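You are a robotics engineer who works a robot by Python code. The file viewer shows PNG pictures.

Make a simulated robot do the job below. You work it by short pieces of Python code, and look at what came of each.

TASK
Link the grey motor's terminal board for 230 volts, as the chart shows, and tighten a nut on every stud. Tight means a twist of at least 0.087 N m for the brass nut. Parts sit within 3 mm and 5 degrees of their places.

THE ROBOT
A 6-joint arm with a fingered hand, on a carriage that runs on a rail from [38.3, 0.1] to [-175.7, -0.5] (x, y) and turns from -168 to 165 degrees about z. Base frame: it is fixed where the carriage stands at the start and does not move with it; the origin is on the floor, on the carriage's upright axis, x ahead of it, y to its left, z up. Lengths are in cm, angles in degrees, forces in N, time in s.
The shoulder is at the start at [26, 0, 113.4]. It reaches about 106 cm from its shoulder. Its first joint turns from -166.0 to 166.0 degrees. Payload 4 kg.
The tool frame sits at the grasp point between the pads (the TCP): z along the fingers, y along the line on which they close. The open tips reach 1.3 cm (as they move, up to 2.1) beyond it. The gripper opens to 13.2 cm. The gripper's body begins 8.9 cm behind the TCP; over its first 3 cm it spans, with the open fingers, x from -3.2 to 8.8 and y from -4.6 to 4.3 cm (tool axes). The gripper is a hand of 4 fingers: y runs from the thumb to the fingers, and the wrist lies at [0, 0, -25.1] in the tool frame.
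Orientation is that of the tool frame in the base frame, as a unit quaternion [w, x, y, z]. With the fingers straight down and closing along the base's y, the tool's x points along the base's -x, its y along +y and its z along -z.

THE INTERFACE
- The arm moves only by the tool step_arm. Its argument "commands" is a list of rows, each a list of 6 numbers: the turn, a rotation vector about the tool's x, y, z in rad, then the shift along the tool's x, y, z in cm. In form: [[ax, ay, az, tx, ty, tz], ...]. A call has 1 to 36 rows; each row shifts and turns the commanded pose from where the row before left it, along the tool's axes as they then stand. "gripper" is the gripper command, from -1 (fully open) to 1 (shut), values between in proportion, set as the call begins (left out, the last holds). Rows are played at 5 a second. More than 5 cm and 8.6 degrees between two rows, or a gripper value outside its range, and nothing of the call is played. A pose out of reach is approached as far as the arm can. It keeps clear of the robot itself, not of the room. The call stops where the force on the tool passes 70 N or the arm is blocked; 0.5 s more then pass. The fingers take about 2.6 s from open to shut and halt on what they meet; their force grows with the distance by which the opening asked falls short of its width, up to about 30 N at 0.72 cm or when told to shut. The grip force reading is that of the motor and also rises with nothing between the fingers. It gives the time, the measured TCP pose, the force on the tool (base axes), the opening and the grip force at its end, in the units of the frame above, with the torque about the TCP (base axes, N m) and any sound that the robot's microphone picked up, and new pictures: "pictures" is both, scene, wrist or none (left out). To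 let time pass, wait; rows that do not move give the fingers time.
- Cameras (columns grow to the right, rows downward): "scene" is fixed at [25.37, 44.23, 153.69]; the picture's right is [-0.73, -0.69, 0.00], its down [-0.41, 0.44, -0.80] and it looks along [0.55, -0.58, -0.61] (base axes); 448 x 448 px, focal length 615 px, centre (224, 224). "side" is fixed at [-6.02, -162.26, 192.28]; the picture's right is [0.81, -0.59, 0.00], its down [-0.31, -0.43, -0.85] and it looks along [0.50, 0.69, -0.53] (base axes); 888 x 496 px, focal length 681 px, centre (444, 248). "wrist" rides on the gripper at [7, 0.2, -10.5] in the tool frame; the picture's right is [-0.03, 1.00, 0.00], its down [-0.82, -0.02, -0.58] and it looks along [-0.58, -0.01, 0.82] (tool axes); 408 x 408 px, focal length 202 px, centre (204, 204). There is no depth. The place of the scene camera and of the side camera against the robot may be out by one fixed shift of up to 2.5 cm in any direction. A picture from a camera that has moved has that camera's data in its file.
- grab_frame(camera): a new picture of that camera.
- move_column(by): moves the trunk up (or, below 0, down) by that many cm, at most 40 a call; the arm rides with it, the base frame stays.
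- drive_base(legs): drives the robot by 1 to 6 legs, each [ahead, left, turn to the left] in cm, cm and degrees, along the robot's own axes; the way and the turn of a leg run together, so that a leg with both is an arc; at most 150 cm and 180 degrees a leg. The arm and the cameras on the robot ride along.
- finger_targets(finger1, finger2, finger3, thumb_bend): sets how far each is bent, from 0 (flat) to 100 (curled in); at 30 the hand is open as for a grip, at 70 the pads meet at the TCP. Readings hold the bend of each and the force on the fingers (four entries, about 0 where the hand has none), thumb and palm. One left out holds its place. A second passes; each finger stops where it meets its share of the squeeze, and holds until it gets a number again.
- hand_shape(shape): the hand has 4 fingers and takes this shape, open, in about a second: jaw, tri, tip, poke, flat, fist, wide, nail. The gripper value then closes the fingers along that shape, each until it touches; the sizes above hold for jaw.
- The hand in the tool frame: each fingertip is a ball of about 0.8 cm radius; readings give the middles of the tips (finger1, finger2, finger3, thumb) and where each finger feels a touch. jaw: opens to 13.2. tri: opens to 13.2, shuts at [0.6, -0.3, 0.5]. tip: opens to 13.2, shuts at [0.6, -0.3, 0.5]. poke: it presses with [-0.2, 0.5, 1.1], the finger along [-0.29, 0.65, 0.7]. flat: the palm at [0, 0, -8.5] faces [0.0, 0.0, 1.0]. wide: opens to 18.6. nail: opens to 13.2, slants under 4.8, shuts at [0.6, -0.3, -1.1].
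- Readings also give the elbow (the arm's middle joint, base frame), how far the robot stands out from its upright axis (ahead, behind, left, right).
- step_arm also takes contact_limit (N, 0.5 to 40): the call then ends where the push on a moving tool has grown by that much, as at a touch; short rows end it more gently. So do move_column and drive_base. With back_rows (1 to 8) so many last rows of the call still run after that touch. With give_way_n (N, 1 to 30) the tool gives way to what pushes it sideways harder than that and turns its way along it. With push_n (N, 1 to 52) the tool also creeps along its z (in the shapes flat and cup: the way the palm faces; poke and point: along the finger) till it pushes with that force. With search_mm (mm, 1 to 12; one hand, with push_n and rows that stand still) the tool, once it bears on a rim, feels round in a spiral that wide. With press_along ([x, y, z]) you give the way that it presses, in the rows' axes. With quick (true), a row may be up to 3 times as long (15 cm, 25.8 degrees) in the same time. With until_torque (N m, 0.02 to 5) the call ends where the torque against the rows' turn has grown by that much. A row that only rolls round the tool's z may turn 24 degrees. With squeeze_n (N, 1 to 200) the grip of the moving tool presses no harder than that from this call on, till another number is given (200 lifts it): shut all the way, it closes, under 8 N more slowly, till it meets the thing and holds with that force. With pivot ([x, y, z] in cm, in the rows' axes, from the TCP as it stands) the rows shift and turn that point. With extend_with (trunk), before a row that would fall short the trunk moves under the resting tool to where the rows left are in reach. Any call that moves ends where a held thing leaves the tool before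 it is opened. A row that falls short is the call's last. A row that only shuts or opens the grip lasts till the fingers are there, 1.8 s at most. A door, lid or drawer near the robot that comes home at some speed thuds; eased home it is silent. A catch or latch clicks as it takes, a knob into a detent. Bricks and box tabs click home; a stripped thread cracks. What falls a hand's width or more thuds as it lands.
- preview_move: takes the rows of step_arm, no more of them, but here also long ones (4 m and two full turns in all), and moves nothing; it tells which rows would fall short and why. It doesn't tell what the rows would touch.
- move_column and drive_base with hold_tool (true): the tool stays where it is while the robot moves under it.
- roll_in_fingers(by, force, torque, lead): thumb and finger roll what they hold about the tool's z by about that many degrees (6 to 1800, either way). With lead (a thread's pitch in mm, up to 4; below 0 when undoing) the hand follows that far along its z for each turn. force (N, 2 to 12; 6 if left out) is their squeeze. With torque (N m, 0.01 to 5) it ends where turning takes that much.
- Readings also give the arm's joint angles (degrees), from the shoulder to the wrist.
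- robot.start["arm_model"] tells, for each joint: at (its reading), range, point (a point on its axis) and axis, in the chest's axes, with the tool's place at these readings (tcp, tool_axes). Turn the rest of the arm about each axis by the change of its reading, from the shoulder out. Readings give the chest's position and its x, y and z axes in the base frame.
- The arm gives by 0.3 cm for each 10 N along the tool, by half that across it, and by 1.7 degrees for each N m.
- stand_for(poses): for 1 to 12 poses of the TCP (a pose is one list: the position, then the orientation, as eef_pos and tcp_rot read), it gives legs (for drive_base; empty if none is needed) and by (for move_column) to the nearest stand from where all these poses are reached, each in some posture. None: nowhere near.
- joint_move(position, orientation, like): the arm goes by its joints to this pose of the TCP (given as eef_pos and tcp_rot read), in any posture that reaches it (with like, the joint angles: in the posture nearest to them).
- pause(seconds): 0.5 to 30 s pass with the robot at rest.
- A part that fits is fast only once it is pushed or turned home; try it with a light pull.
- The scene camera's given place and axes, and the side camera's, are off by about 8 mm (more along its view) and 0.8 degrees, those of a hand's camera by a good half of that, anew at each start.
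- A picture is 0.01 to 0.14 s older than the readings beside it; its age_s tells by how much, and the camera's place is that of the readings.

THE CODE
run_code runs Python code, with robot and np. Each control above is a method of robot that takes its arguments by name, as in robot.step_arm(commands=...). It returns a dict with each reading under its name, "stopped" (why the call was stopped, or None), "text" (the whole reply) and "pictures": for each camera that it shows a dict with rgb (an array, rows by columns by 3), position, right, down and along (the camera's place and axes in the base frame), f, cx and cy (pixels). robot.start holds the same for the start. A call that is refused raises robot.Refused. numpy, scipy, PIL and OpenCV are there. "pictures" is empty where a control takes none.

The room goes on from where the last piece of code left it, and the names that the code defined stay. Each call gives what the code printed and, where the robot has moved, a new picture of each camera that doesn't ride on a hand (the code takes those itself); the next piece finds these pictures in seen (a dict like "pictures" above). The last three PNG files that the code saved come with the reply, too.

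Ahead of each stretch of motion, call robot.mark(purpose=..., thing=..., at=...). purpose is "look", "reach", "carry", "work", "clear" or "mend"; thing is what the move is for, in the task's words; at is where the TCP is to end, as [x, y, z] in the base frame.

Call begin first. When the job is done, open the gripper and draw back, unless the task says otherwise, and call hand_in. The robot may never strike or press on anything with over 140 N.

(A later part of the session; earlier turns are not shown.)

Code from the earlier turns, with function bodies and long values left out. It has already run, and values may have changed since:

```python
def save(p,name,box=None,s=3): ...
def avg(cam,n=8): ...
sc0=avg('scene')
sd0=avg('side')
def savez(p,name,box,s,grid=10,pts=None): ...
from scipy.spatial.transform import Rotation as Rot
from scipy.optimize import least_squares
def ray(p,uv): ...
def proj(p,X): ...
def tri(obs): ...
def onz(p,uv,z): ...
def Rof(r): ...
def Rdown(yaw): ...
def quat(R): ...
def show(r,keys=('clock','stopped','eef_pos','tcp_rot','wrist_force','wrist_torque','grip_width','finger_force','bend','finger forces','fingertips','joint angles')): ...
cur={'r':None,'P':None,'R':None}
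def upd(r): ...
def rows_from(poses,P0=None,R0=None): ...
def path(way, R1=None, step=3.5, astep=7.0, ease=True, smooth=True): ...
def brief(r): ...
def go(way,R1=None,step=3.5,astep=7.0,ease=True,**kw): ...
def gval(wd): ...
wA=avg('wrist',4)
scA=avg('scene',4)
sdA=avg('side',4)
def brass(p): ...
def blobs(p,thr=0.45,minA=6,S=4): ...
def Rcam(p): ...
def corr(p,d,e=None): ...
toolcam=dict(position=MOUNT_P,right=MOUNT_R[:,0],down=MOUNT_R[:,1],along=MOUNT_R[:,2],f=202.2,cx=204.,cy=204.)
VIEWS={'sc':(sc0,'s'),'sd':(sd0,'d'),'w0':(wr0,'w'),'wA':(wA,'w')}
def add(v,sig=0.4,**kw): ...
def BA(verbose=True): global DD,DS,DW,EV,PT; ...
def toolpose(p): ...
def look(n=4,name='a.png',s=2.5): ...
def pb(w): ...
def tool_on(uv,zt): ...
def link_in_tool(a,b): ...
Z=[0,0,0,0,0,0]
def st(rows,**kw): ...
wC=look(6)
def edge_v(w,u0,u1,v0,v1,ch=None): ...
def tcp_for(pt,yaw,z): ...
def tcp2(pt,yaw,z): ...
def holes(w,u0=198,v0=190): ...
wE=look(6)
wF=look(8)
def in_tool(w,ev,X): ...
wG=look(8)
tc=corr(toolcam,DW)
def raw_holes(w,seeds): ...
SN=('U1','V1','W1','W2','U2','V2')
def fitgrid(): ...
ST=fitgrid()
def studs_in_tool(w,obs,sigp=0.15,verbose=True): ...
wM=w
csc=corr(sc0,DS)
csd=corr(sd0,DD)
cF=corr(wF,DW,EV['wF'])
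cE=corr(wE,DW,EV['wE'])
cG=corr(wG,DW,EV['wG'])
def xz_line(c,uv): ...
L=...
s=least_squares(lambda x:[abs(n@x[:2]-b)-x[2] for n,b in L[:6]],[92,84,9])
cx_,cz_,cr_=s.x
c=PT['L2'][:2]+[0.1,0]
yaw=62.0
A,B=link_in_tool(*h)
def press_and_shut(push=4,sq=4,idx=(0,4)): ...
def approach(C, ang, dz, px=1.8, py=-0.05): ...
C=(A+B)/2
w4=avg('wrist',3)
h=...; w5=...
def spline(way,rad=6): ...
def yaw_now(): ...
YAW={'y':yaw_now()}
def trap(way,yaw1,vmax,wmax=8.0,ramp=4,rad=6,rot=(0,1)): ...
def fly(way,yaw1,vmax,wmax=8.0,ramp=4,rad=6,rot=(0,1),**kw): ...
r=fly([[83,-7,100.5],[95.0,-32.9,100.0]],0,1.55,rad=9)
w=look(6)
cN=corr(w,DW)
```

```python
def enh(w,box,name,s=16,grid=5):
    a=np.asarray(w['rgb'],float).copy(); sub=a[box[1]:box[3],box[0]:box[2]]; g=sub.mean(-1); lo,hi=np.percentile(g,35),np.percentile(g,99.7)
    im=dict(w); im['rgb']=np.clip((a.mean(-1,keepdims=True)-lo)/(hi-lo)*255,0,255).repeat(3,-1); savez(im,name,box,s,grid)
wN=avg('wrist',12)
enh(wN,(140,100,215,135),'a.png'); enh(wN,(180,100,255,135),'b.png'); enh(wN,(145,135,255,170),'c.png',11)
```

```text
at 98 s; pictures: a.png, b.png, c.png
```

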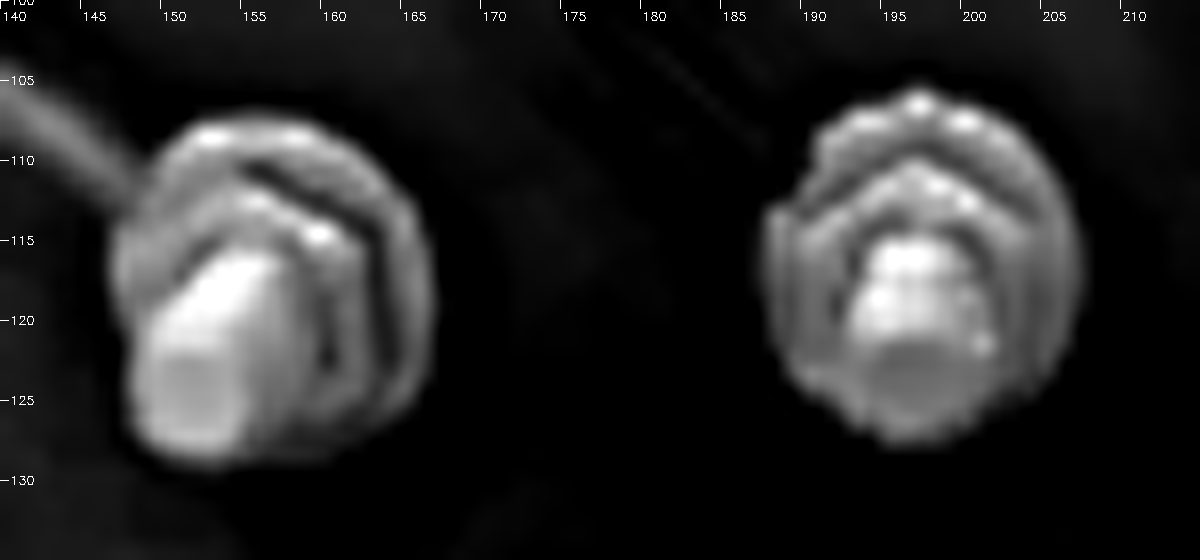

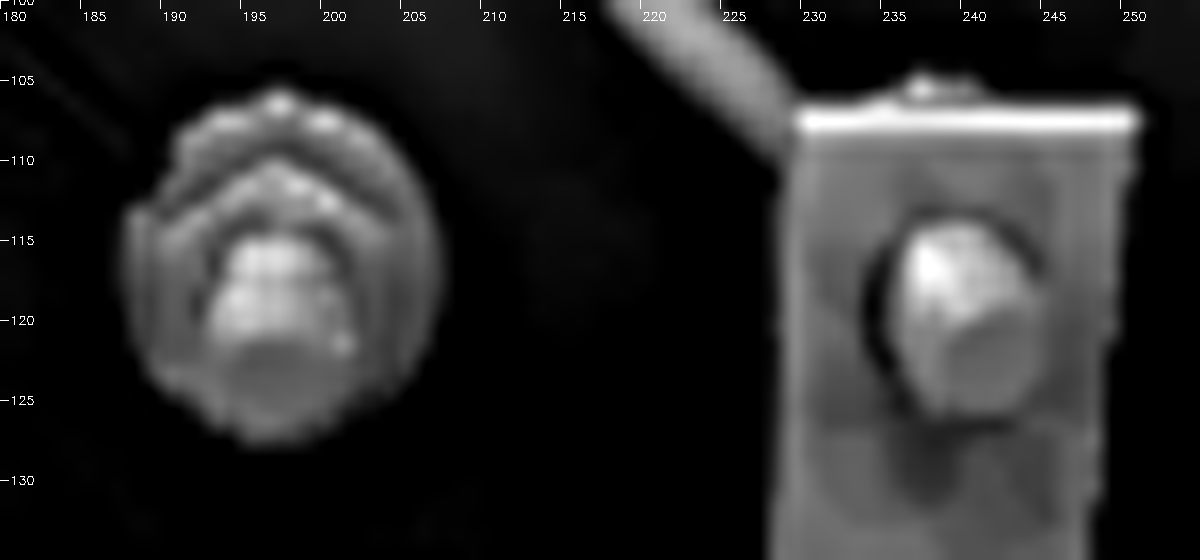

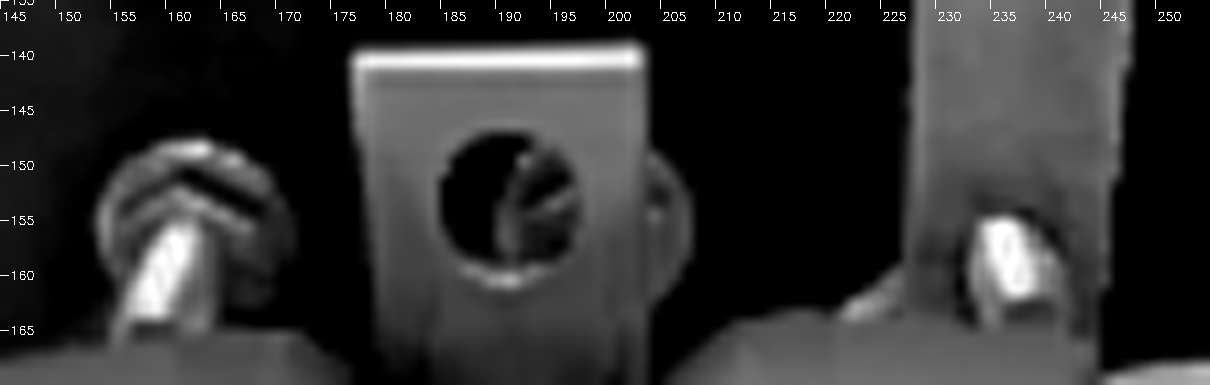

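```python
VIEWS['wN']=(wN,'w'); VIEWS['wM']=(wM,'w')
add('wN',0.3,W1=(151.8,125.3),V1=(196.8,124.3),U1=(241.8,122.8)); add('wN',0.8,V2=(158.3,167.5),W2=(238.3,165.5))
add('wM',0.3,U1=(180.0,206.3),W2=(215.3,205.3),V1=(183.1,232.3),U2=(215.2,231.3),W1=(185.9,254.1),V2=(215.2,253.4))
tc_old=tc; DW_old=DW.copy()
BA(); tc=corr(toolcam,DW); print(tc); ST=fitgrid()
o=studs_in_tool(wN,dict(W1=(151.8,125.3),V1=(196.8,124.3),U1=(241.8,122.8))); print(o)
h=holes(w5); print(h,link_in_tool(*h))
print(raw_holes(w5,h))
```

```text
cost 39.21482180196091 DW [ 0.495 -0.172 -0.345 -0.151  0.07   0.193] DS [-0.416  0.725  1.783  0.056  0.088  0.144] DD [ 0.034  0.39   0.688 -0.069  0.009  0.114]
 ev w0 [ 0.014  0.016  0.017  0.005 -0.029  0.014]
 ev wA [ 0.105  0.019  0.039 -0.006 -0.079 -0.005]
 ev wB [-0.101 -0.07   0.023 -0.065  0.025 -0.017]
 ev w3 [-0.063 -0.064 -0.051 -0.002  0.037 -0.02 ]
 ev wC [-0.036 -0.049  0.051 -0.036  0.021  0.025]
 ev wE [ 0.022  0.045  0.082  0.028 -0.031 -0.032]
 ev wF [ 0.106 -0.043  0.    -0.011 -0.045  0.037]
 ev wD [ 0.082  0.049 -0.018 -0.008 -0.03  -0.008]
 ev wG [ 0.064  0.053 -0.025  0.03  -0.01   0.026]
 ev wN [-0.228 -0.018 -0.066 -0.002  0.063 -0.018]
 ev wM [-0.039  0.059  0.015  0.013  0.015  0.001]
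  K3a [82.67  16.353 74.169]
  K3b [85.44  16.619 74.17 ]
  L1 [ 80.177 -18.097  74.042]
  L2 [80.868 -5.424 74.712]
  L3 [83.291 15.827 74.046]
  L3a [82.014 16.388 74.168]
  L3b [84.558 15.292 74.165]
  M1 [78.776  6.63  74.287]
  M2 [93.667  6.608 74.276]
  M3 [ 93.866 -10.459  74.276]
  M4 [ 78.809 -10.367  74.266]
  N1 [ 98.083 -10.365  74.336]
  N2 [87.262 -4.414 74.953]
  N3 [88.706 -0.71  74.953]
  N4 [75.646 -6.771 74.342]
  N5 [88.696 11.701 74.346]
  N6 [75.901  9.352 74.341]
  U1 [ 90.822 -30.081  97.344]
  U2 [ 93.603 -32.862  97.348]
  V1 [ 90.82  -32.868  97.347]
  V2 [ 93.593 -35.68   97.346]
  W1 [ 90.809 -35.673  97.349]
  W2 [ 93.607 -30.094  97.345]
big []
tips [[-1.8, 2.0], [2.2, 1.9], [-2.1, 1.0], [1.5, 0.5], [1.6, 0.0], [-1.1, 0.9], [0.5, -1.9], [-0.7, -1.7]]
{'position': array([  7.328,   0.703, -10.681]), 'right': array([-0.025,  1.   , -0.002]), 'down': array([-0.815, -0.021, -0.579]), 'along': array([-0.579, -0.013,  0.815]), 'f': 202.2, 'cx': 204.0, 'cy': 204.0}
grid [ 92.209 -32.876] -0.12882875010055467
e [-0.242 -0.015 -0.038  0.004  0.057 -0.07 ] res [ 0.01  0.01 -0.06 -0.18  0.04  0.12]
{'U1': array([4.102, 3.   , 2.451]), 'V1': array([4.104, 0.2  , 2.441]), 'W1': array([ 4.106, -2.6  ,  2.431]), 'W2': array([1.302, 2.998, 2.457]), 'U2': array([1.304, 0.198, 2.447]), 'V2': array([ 1.306, -2.602,  2.437])}
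[(191.34, 153.2), (193.99, 196.99)] (array([ 3.301, -0.05 , -0.311]), array([ 0.501, -0.058, -0.311]))
[[191.361 153.206  11.875  11.25 ]
 [194.019 197.013  10.      7.875]]
at 98 s; pictures: none, as the robot has not moved
```

```python
r=st([[0,0,0,0.3,0.1,0.4],[0,0,0,0.35,0.1,0.8],[0,0,0,0.15,0.053,0.75],[0,0,0,0,0,0.42]])
w=avg('wrist',10); wO=w; savez(w,'a.png',(125,130,260,215),9,grid=5); enh(w,(130,135,205,170),'b.png'); enh(w,(180,135,255,170),'c.png')
c=corr(w,DW); print({k:proj(c,ST[k]).round(1) for k in SN})
```

```text
{'clock': 99.2, 'stopped': None, 'eef_pos': [94.47, -32.58, 97.56], 'wrist_force': [-0.4, -0.2, -0.3], 'wrist_torque': [0.0, -0.01, 0.0], 'grip_width': 0.39, 'finger_force': 3.9, 'finger forces': [4.4, 0.0, 0.1, 0.0, 4.3, 0.0], 'fingertips': [[1.84, 1.0, -0.99], [-1.82, 0.69, -1.1], [-1.83, -0.61, -1.03], [1.77, -1.33, -0.96]]} rot [ 0.11 -0.23  0.11]
   >> ['touch: [[1.78, 0.62, -0.35], -, -, [1.85, -0.81, -0.32]]', "joints allow a turn about the tool's z of: [290.0, -50.0]"]
{'U1': array([239.3, 143.6]), 'V1': array([188.1, 144.8]), 'W1': array([137.1, 146.1]), 'W2': array([235.8, 187.7]), 'U2': array([191.2, 188.7]), 'V2': array([146.7, 189.6])}
at 99 s; pictures: scene, side, a.png, b.png, c.png
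```

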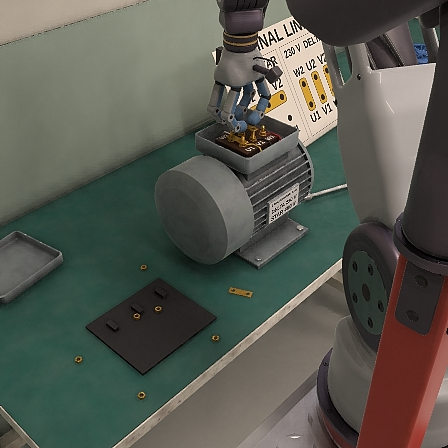

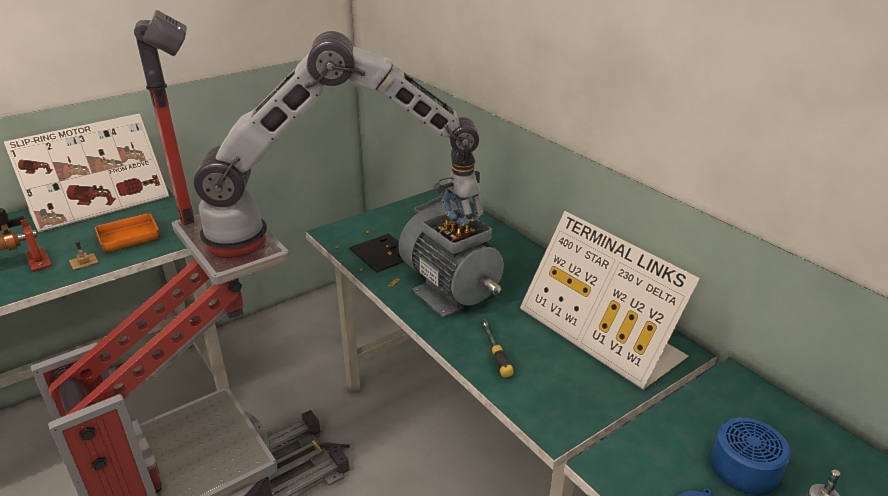

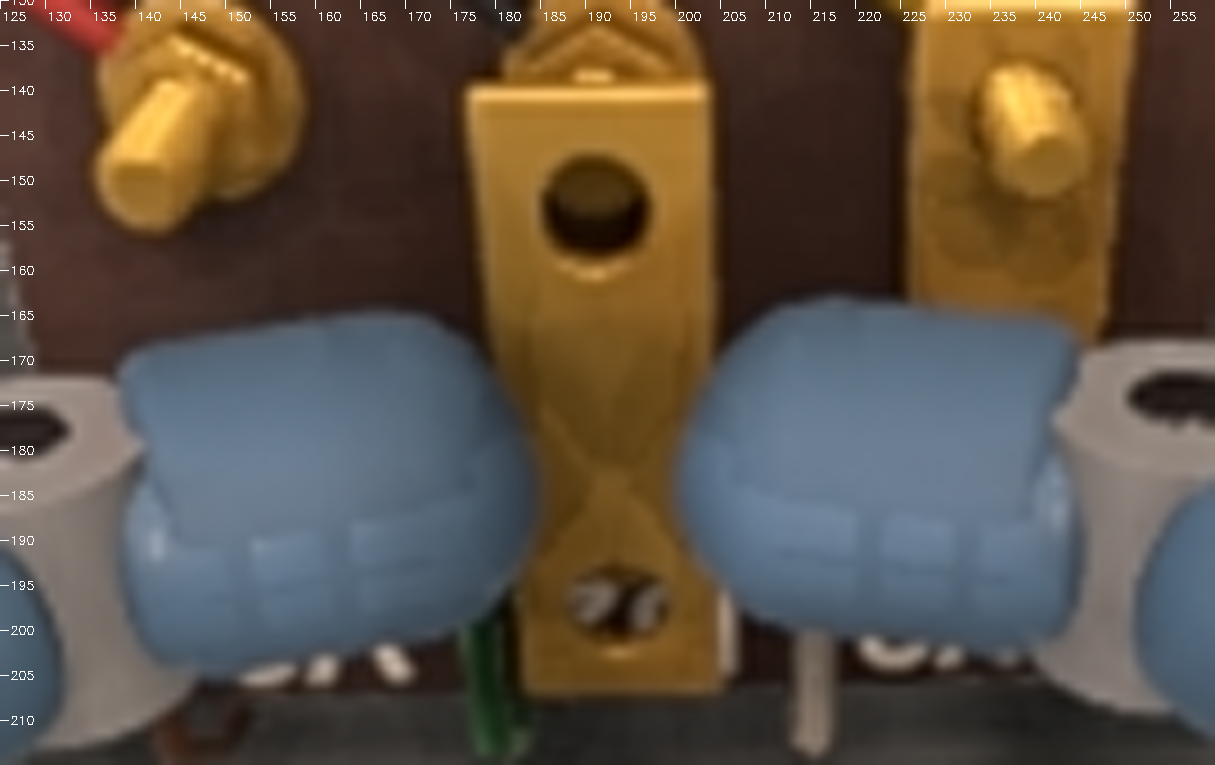

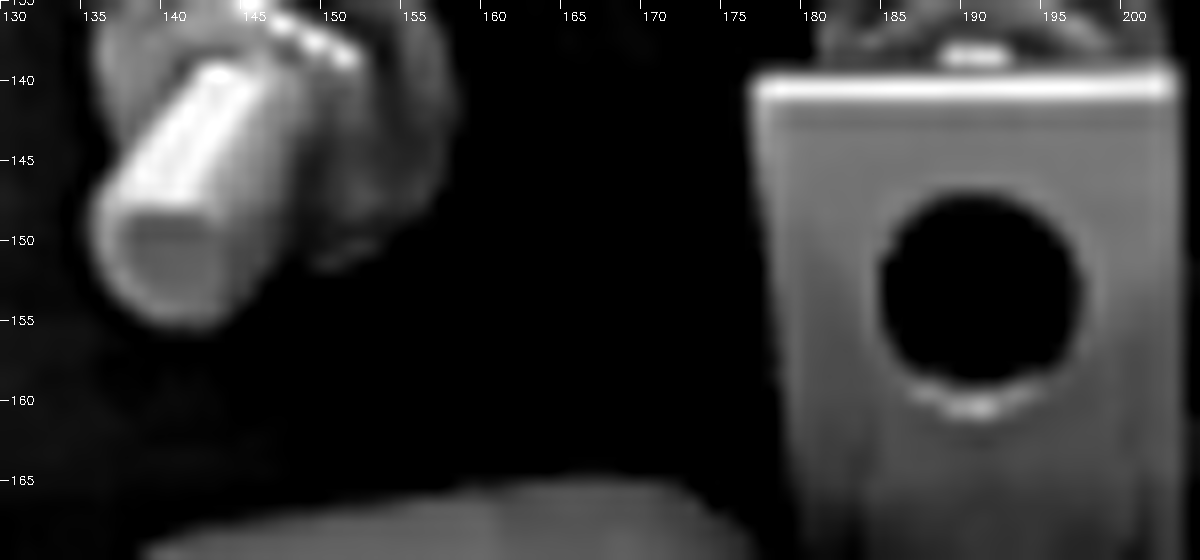

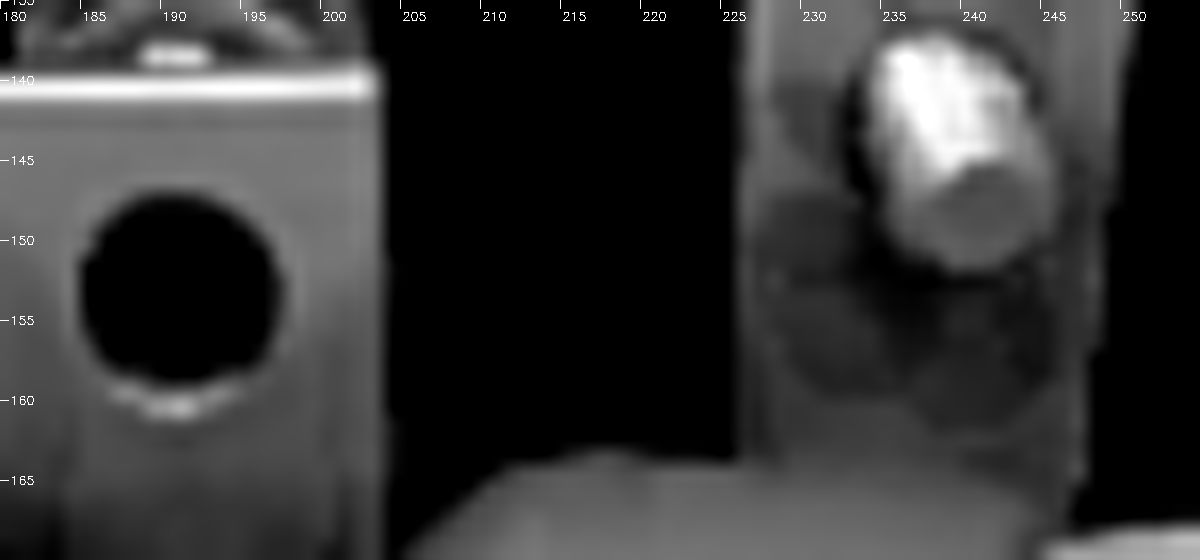

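```python
o=studs_in_tool(wO,dict(W1=(140.4,151.0),U1=(241.3,148.2)),sigp=0.3); print(o['V1'],o['U2'])
hh=raw_holes(wN,[(191.2,153.2),(194,197)]); print(hh,[tool_on(x[:2],-0.31) for x in hh])
hh=raw_holes(wO,[(191.2,153.2)]); print(hh,[tool_on(x[:2],-0.31) for x in hh])
def edge_u(w,v0,v1,u0,u1):
    a=np.asarray(w['rgb'],float); g=(a[...,0]-a[...,2]); prof=g[v0:v1,u0:u1].mean(0); d=np.abs(np.diff(prof)); i=d.argmax(); lo=max(0,i-2);hi=min(len(d),i+3)
    return u0+1+(d[lo:hi]*np.arange(lo,hi)).sum()/d[lo:hi].sum()
for w in (w5,wN,wO): print(edge_u(w,143,148,172,182),edge_u(w,143,148,199,209),edge_u(w,202,206,178,188),edge_u(w,202,206,201,210))
```

```text
e [-0.263 -0.121 -0.014  0.008  0.013 -0.117] res [-0.01 -0.1   0.01  0.08]
[ 3.311 -0.11   0.201] [ 0.511 -0.108  0.21 ]
[[190.043 152.975  12.5    12.   ]
 [193.653 196.758  11.      8.125]] [array([ 3.315, -0.118, -0.31 ]), array([ 0.518, -0.077, -0.31 ])]
[[191.027 153.363  13.     11.125]] [array([ 3.292, -0.067, -0.31 ])]
177.12317620650953 204.16029723991508 182.9409687184662 205.66666666666666
177.03663580854837 204.0084222346996 183.21664507772022 205.0557834290402
177.07915273132664 204.06575682382135 182.79917417417417 205.03893129770992
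at 99 s; pictures: none, as the robot has not moved
```

```python
r=st([[0,0,0,0.01,-0.04,0.25]]+[[0,0,0,0,0,0.08]]*4+[[0,0,0,0,0,0.16]]*3,contact_limit=2.0)
w=avg('wrist',4); savez(w,'a.png',(125,130,260,215),9,grid=5)
```

```text
{'clock': 101.1, 'stopped': None, 'eef_pos': [94.32, -32.81, 96.45], 'wrist_force': [0.0, 0.5, 0.2], 'wrist_torque': [0.01, -0.02, -0.03], 'grip_width': 0.39, 'finger_force': 4.1, 'finger forces': [4.3, 0.1, 0.0, 0.1, 4.2, 0.0], 'fingertips': [[1.84, 1.0, -0.99], [-1.82, 0.69, -1.1], [-1.83, -0.61, -1.03], [1.77, -1.33, -0.96]]} rot [ 0.11 -0.23  0.11]
   >> ['touch: [[1.78, 0.64, -0.35], -, -, [1.72, -0.81, -0.32]]', "joints allow a turn about the tool's z of: [290.0, -50.0]"]
at 101 s; pictures: scene, side, a.png
```

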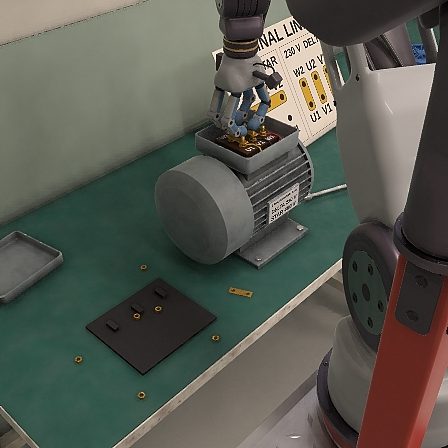

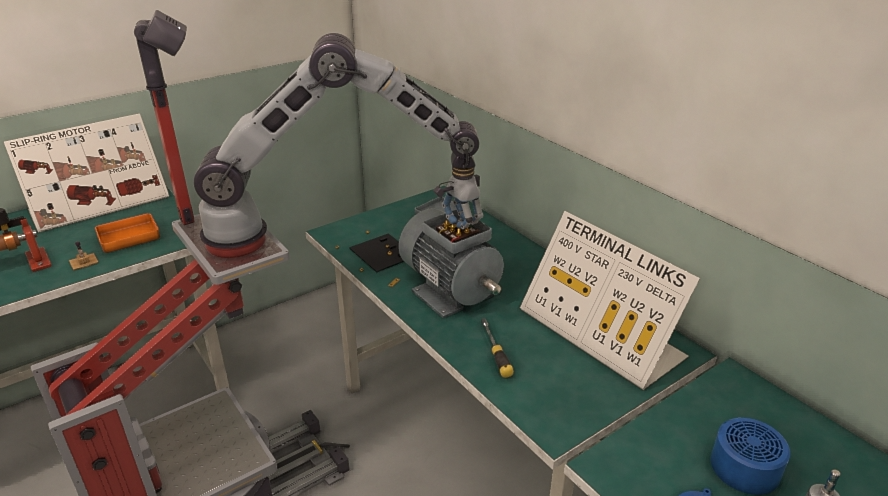

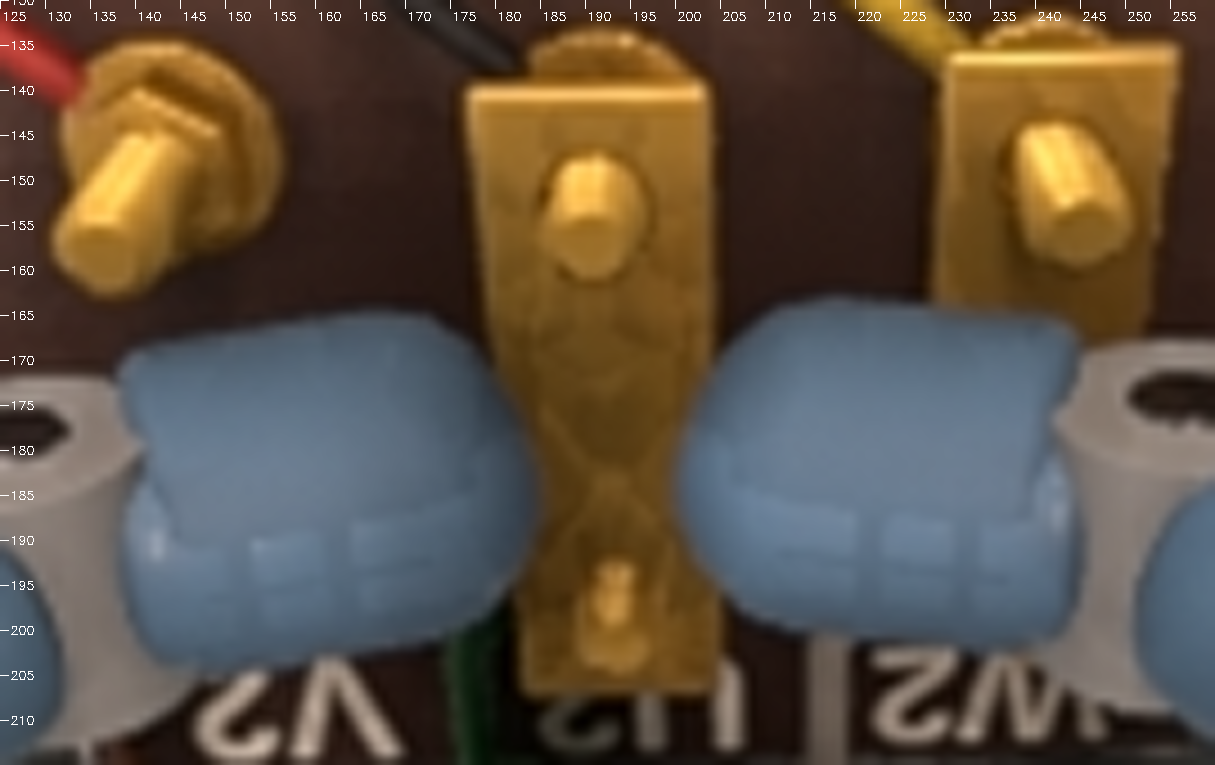

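```python
robot.mark(purpose='clear',thing='link',at=[94.3,-32.8,99.5])
r=st([Z],gripper=gval(1.7))
r=st([[0,0,0,0,0,-1.2],[0,0,0,0,0,-1.8]],gripper=gval(2.4))
wP=look(6)
csc=corr(sc0,DS); csd=corr(sd0,DD)
def circ(cx,cz,r,y,n=60): t=np.linspace(0,2*np.pi,n); return np.c_[cx+r*np.cos(t),np.full(n,y),cz+r*np.sin(t)]
M=np.r_[circ(92.2,84.6,9.6,-17.0),circ(92.2,84.6,9.6,-24.6)]
savez(scA,'b.png',(140,100,330,280),6,pts=proj(csc,M)); savez(sd0,'c.png',(380,185,520,325),8,pts=proj(csd,M))
```

```text
{'clock': 102.5, 'stopped': None, 'eef_pos': [94.33, -32.81, 96.49], 'wrist_force': [0.4, -0.5, -0.4], 'wrist_torque': [0.01, 0.01, -0.02], 'grip_width': 1.71, 'finger_force': 0.2, 'finger forces': [0.1, 0.0, 0.1, 0.0, 0.0, 0.0], 'fingertips': [[1.86, 1.59, -1.06], [-1.84, 1.62, -1.07], [-1.75, -1.57, -1.12], [1.75, -1.74, -1.08]]} rot [ 0.11 -0.23  0.11]
   >> ['mean force: [0.09, -0.14, 0.04]', "joints allow a turn about the tool's z of: [290.0, -50.0]"]
{'clock': 103.4, 'stopped': None, 'eef_pos': [94.34, -32.71, 99.64], 'wrist_force': [-0.2, 0.1, 0.0], 'wrist_torque': [-0.01, 0.0, 0.0], 'grip_width': 2.29, 'finger_force': 0.0, 'finger forces': [0.0, 0.0, 0.1, 0.0, 0.1, 0.0], 'fingertips': [[1.75, 1.96, -1.13], [-1.81, 1.93, -1.15], [-1.84, -2.0, -1.11], [1.71, -2.04, -1.14]]} rot [-0.   -0.23  0.11]
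   >> ["joints allow a turn about the tool's z of: [290.0, -50.0]"]
cam-derived TCP [ 94.187 -32.765  99.668] [ 0.08 -0.31 -0.07]
at 103 s; pictures: scene, side, a.png, b.png, c.png
```

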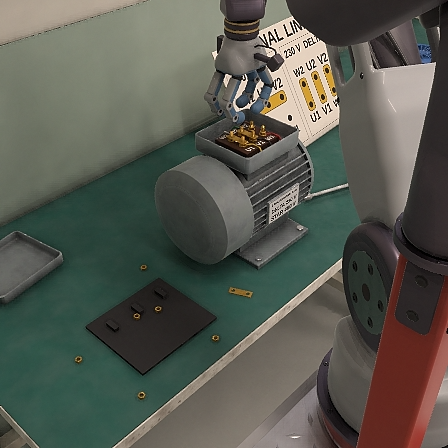

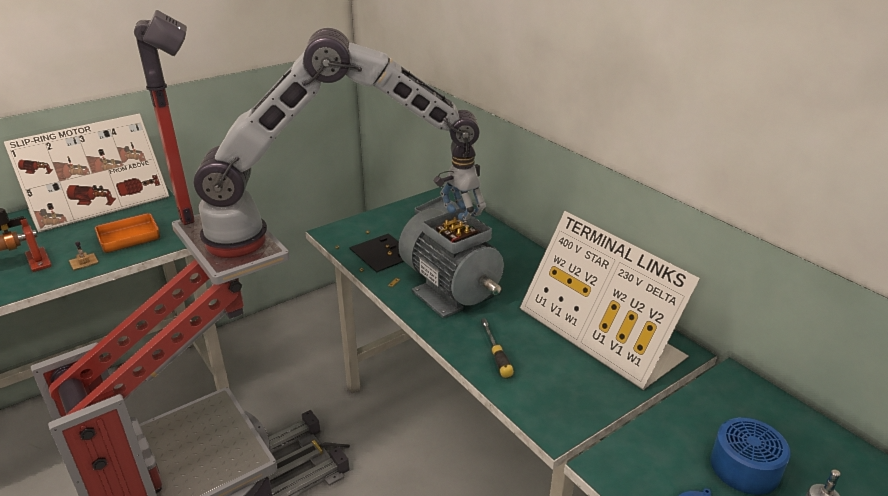

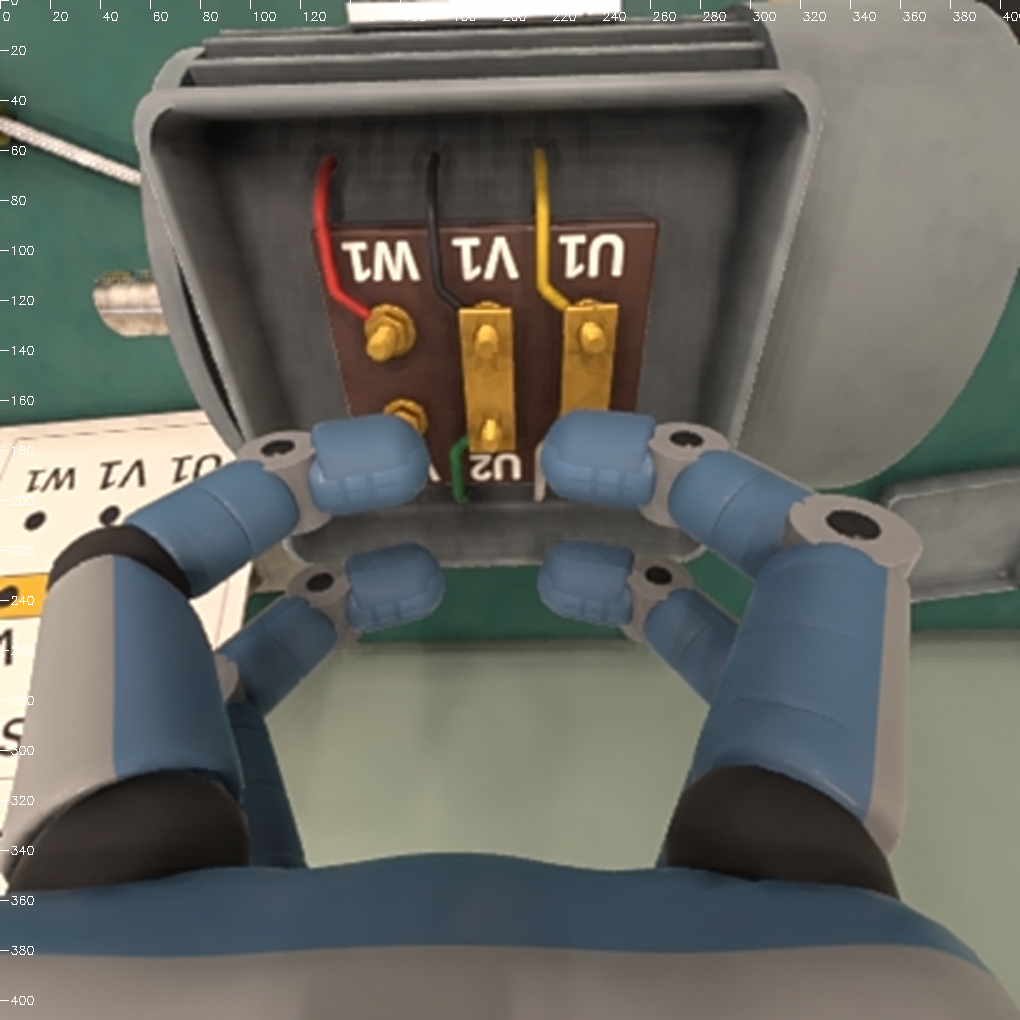

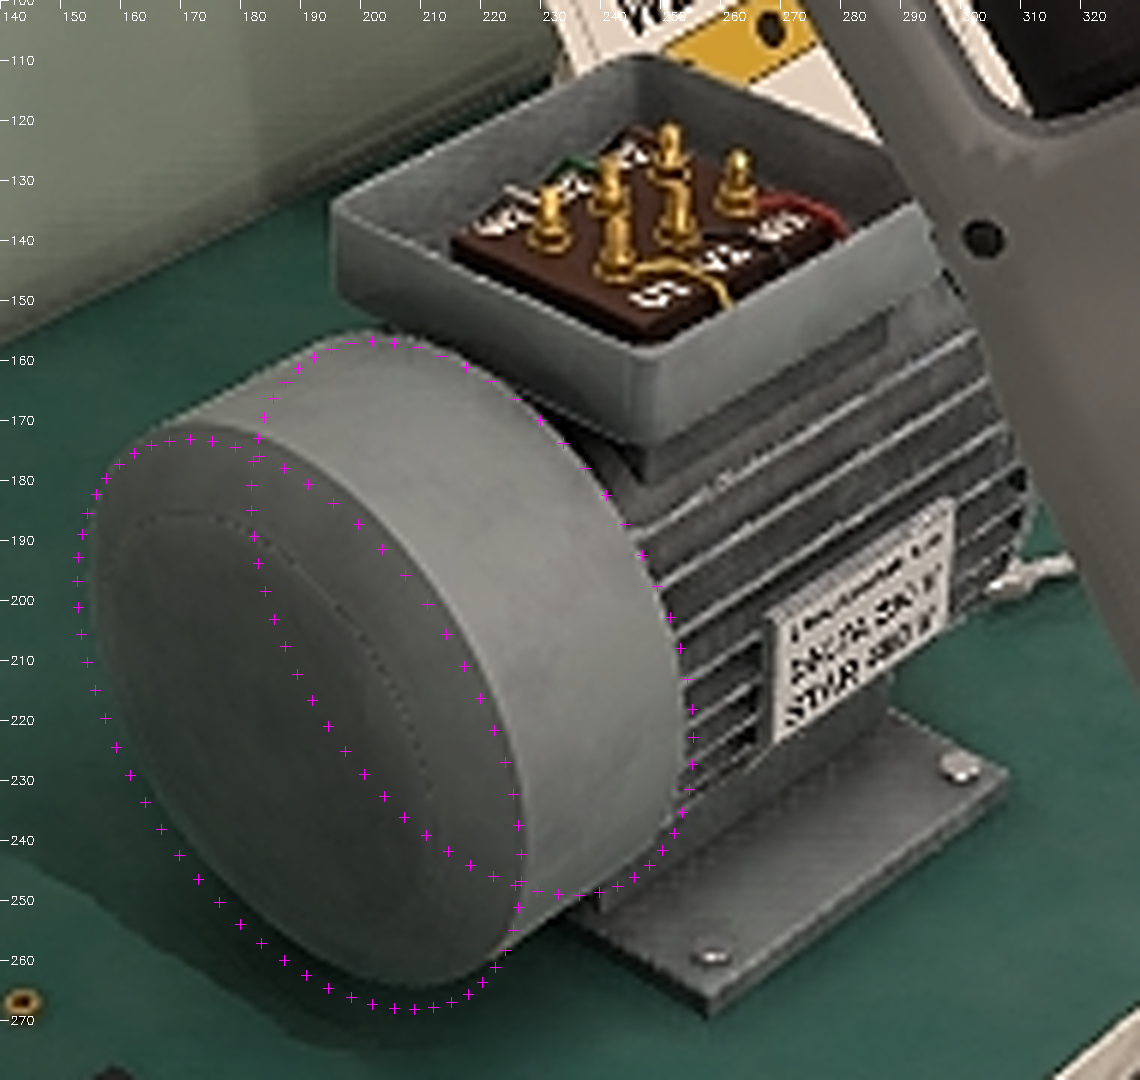

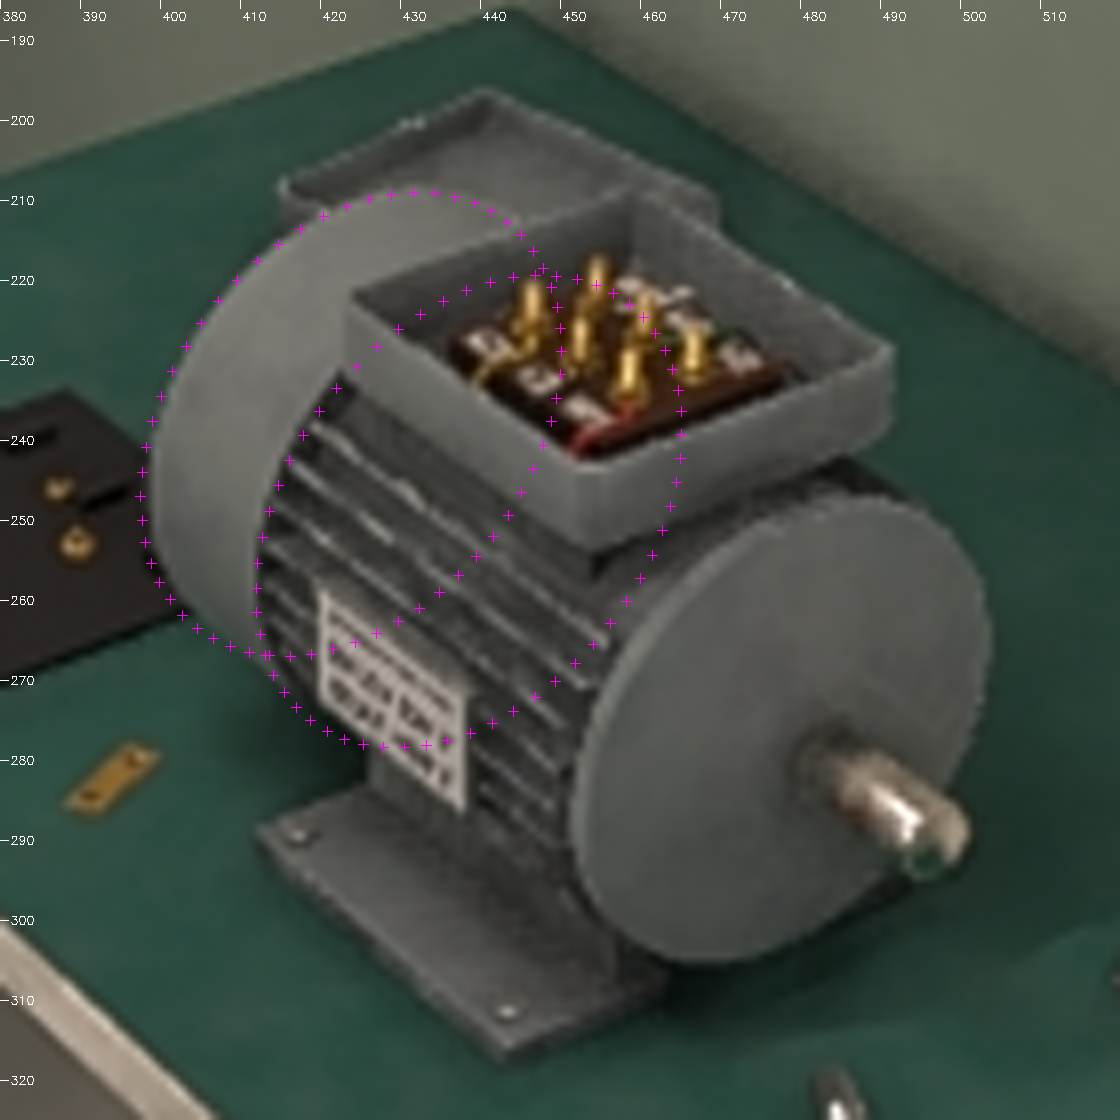

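```python
def boxpts(lo,hi,n=6):
    P=[]
    for ax in range(3):
        o=[a for a in range(3) if a!=ax]
        for s0 in (lo,hi):
            for s1 in (lo,hi):
                for t in np.linspace(lo[ax],hi[ax],n):
                    p=np.zeros(3);p[ax]=t;p[o[0]]=s0[o[0]];p[o[1]]=s1[o[1]];P.append(p)
    return np.array(P)
HM=np.r_[boxpts([-3.3,-4.6,-11.9],[3.3,4.4,-8.9]),boxpts([-5.3,-1.5,-17],[-3.3,1.5,-13.5],3)]
sdP=avg('side',6); scP=avg('scene',6)
Pt,Rt=toolpose(wP); savez(sdP,'a.png',(425,140,505,225),12,pts=proj(csd,Pt+Rt.apply(HM)))
Pt,Rt=toolpose(wA); savez(sdA,'b.png',(300,115,380,200),12,pts=proj(csd,Pt+Rt.apply(HM)))
savez(sc0,'c.png',(0,60,220,300),4.5,pts=proj(csc,np.array(robot.start['eef_pos'])+Rof(robot.start).apply(HM)))
```

```text
at 103 s; pictures: a.png, b.png, c.png
```

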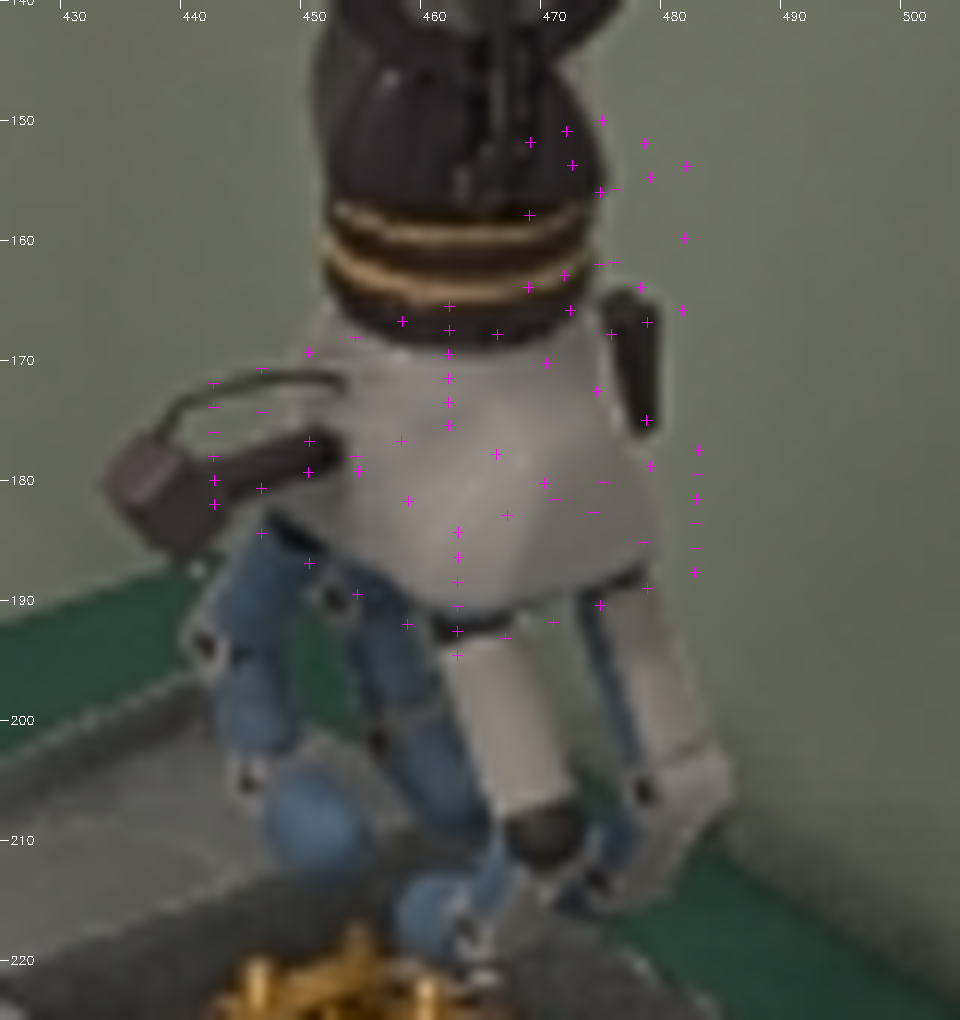

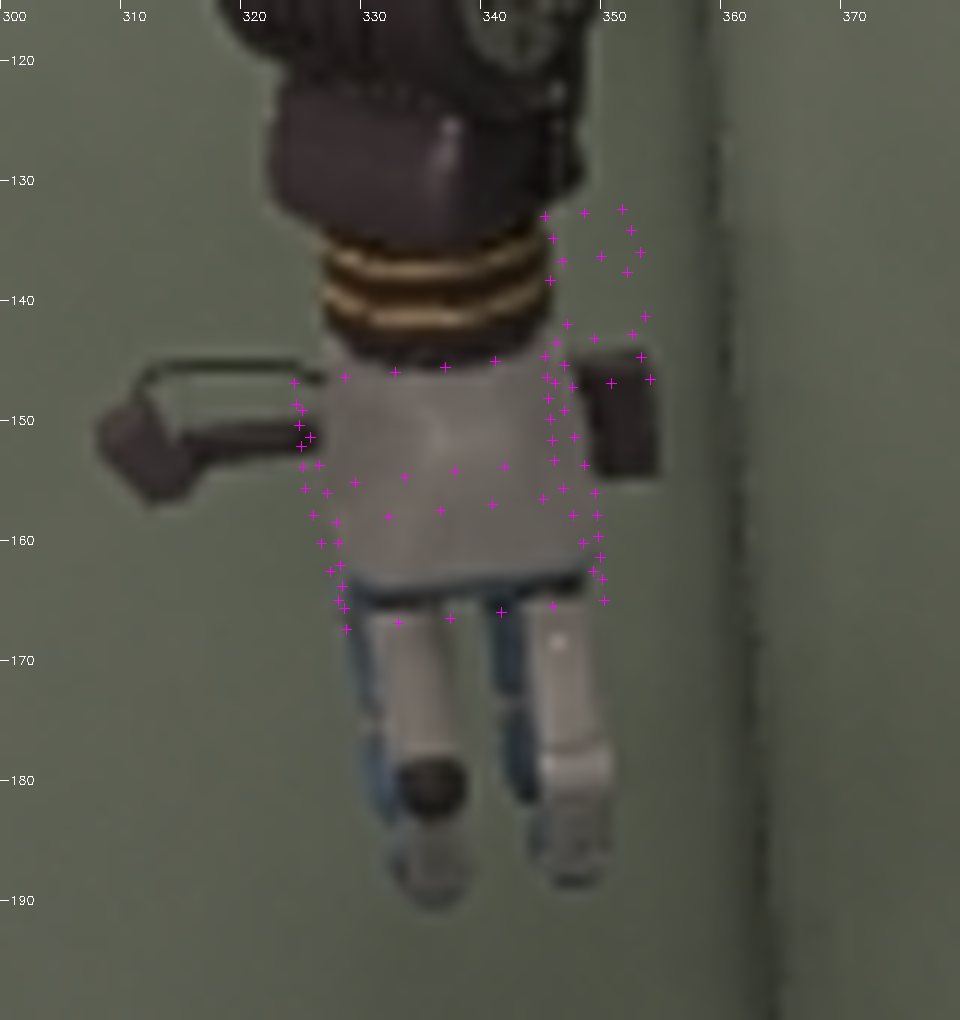

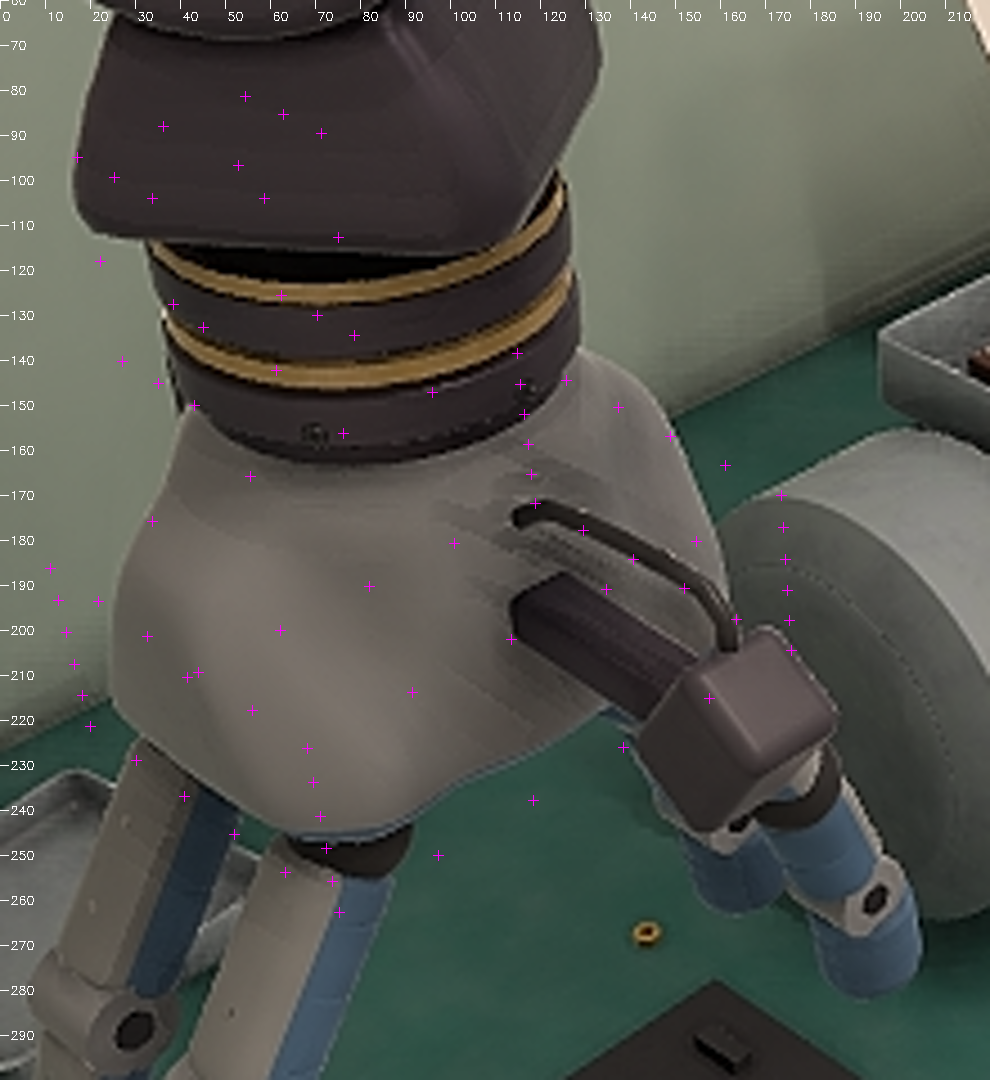

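```python
cC=corr(wC,DW,EV['wC']); print('table edge',onz(cC,(0,96.5),74.0),onz(cC,(170,0),74.0))
yaw=24.2; ax=np.array([np.cos(np.radians(yaw)),np.sin(np.radians(yaw))])
pin=PT['L1'][:2]-1.6*ax
T=tcp2(pin,yaw,73.7); print(T)
robot.mark(purpose='reach',thing='link',at=list(T))
off=np.r_[-ax,0]
r=fly([[74.5,-21,101.5],T+1.8*off+[0,0,6],T+0.6*off+[0,0,1.7]],yaw,3.5,rad=7)
w=look(4); h=holes(w,v0=215); A,B=link_in_tool(*h); print(h,A,B,(A+B)/2,np.degrees(np.arctan2(*(A-B)[[1,0]])))
sc=avg('scene',3); savez(sc,'b.png',(170,180,310,330),6)
```

```text
table edge [72.485 -0.003 74.   ] [72.572 17.134 74.   ]
[ 77.076 -19.491  73.7  ]
rows 17
{'clock': 107.2, 'stopped': None, 'eef_pos': [76.49, -19.77, 75.24], 'wrist_force': [1.2, -0.4, 0.3], 'wrist_torque': [-0.02, 0.0, 0.03], 'grip_width': 2.29, 'finger_force': 0.1, 'finger forces': [0.1, 0.1, 0.0, 0.1, 0.1, 0.0], 'fingertips': [[1.75, 1.96, -1.13], [-1.81, 1.93, -1.15], [-1.84, -2.0, -1.11], [1.71, -2.04, -1.14]]} rot [-0.06  0.25 23.9 ]
   >> ["joints allow a turn about the tool's z of: [330.0, -50.0]"]
cam-derived TCP [ 76.417 -19.653  75.368] [ 0.06  0.17 23.69]
[(198.61, 222.18), (200.69, 247.13)] [-2.887  0.059  1.274] [-5.686  0.125  1.274] [-4.286  0.092  1.274] -1.3458211130185913
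at 107 s; pictures: scene, side, a.png, b.png
```

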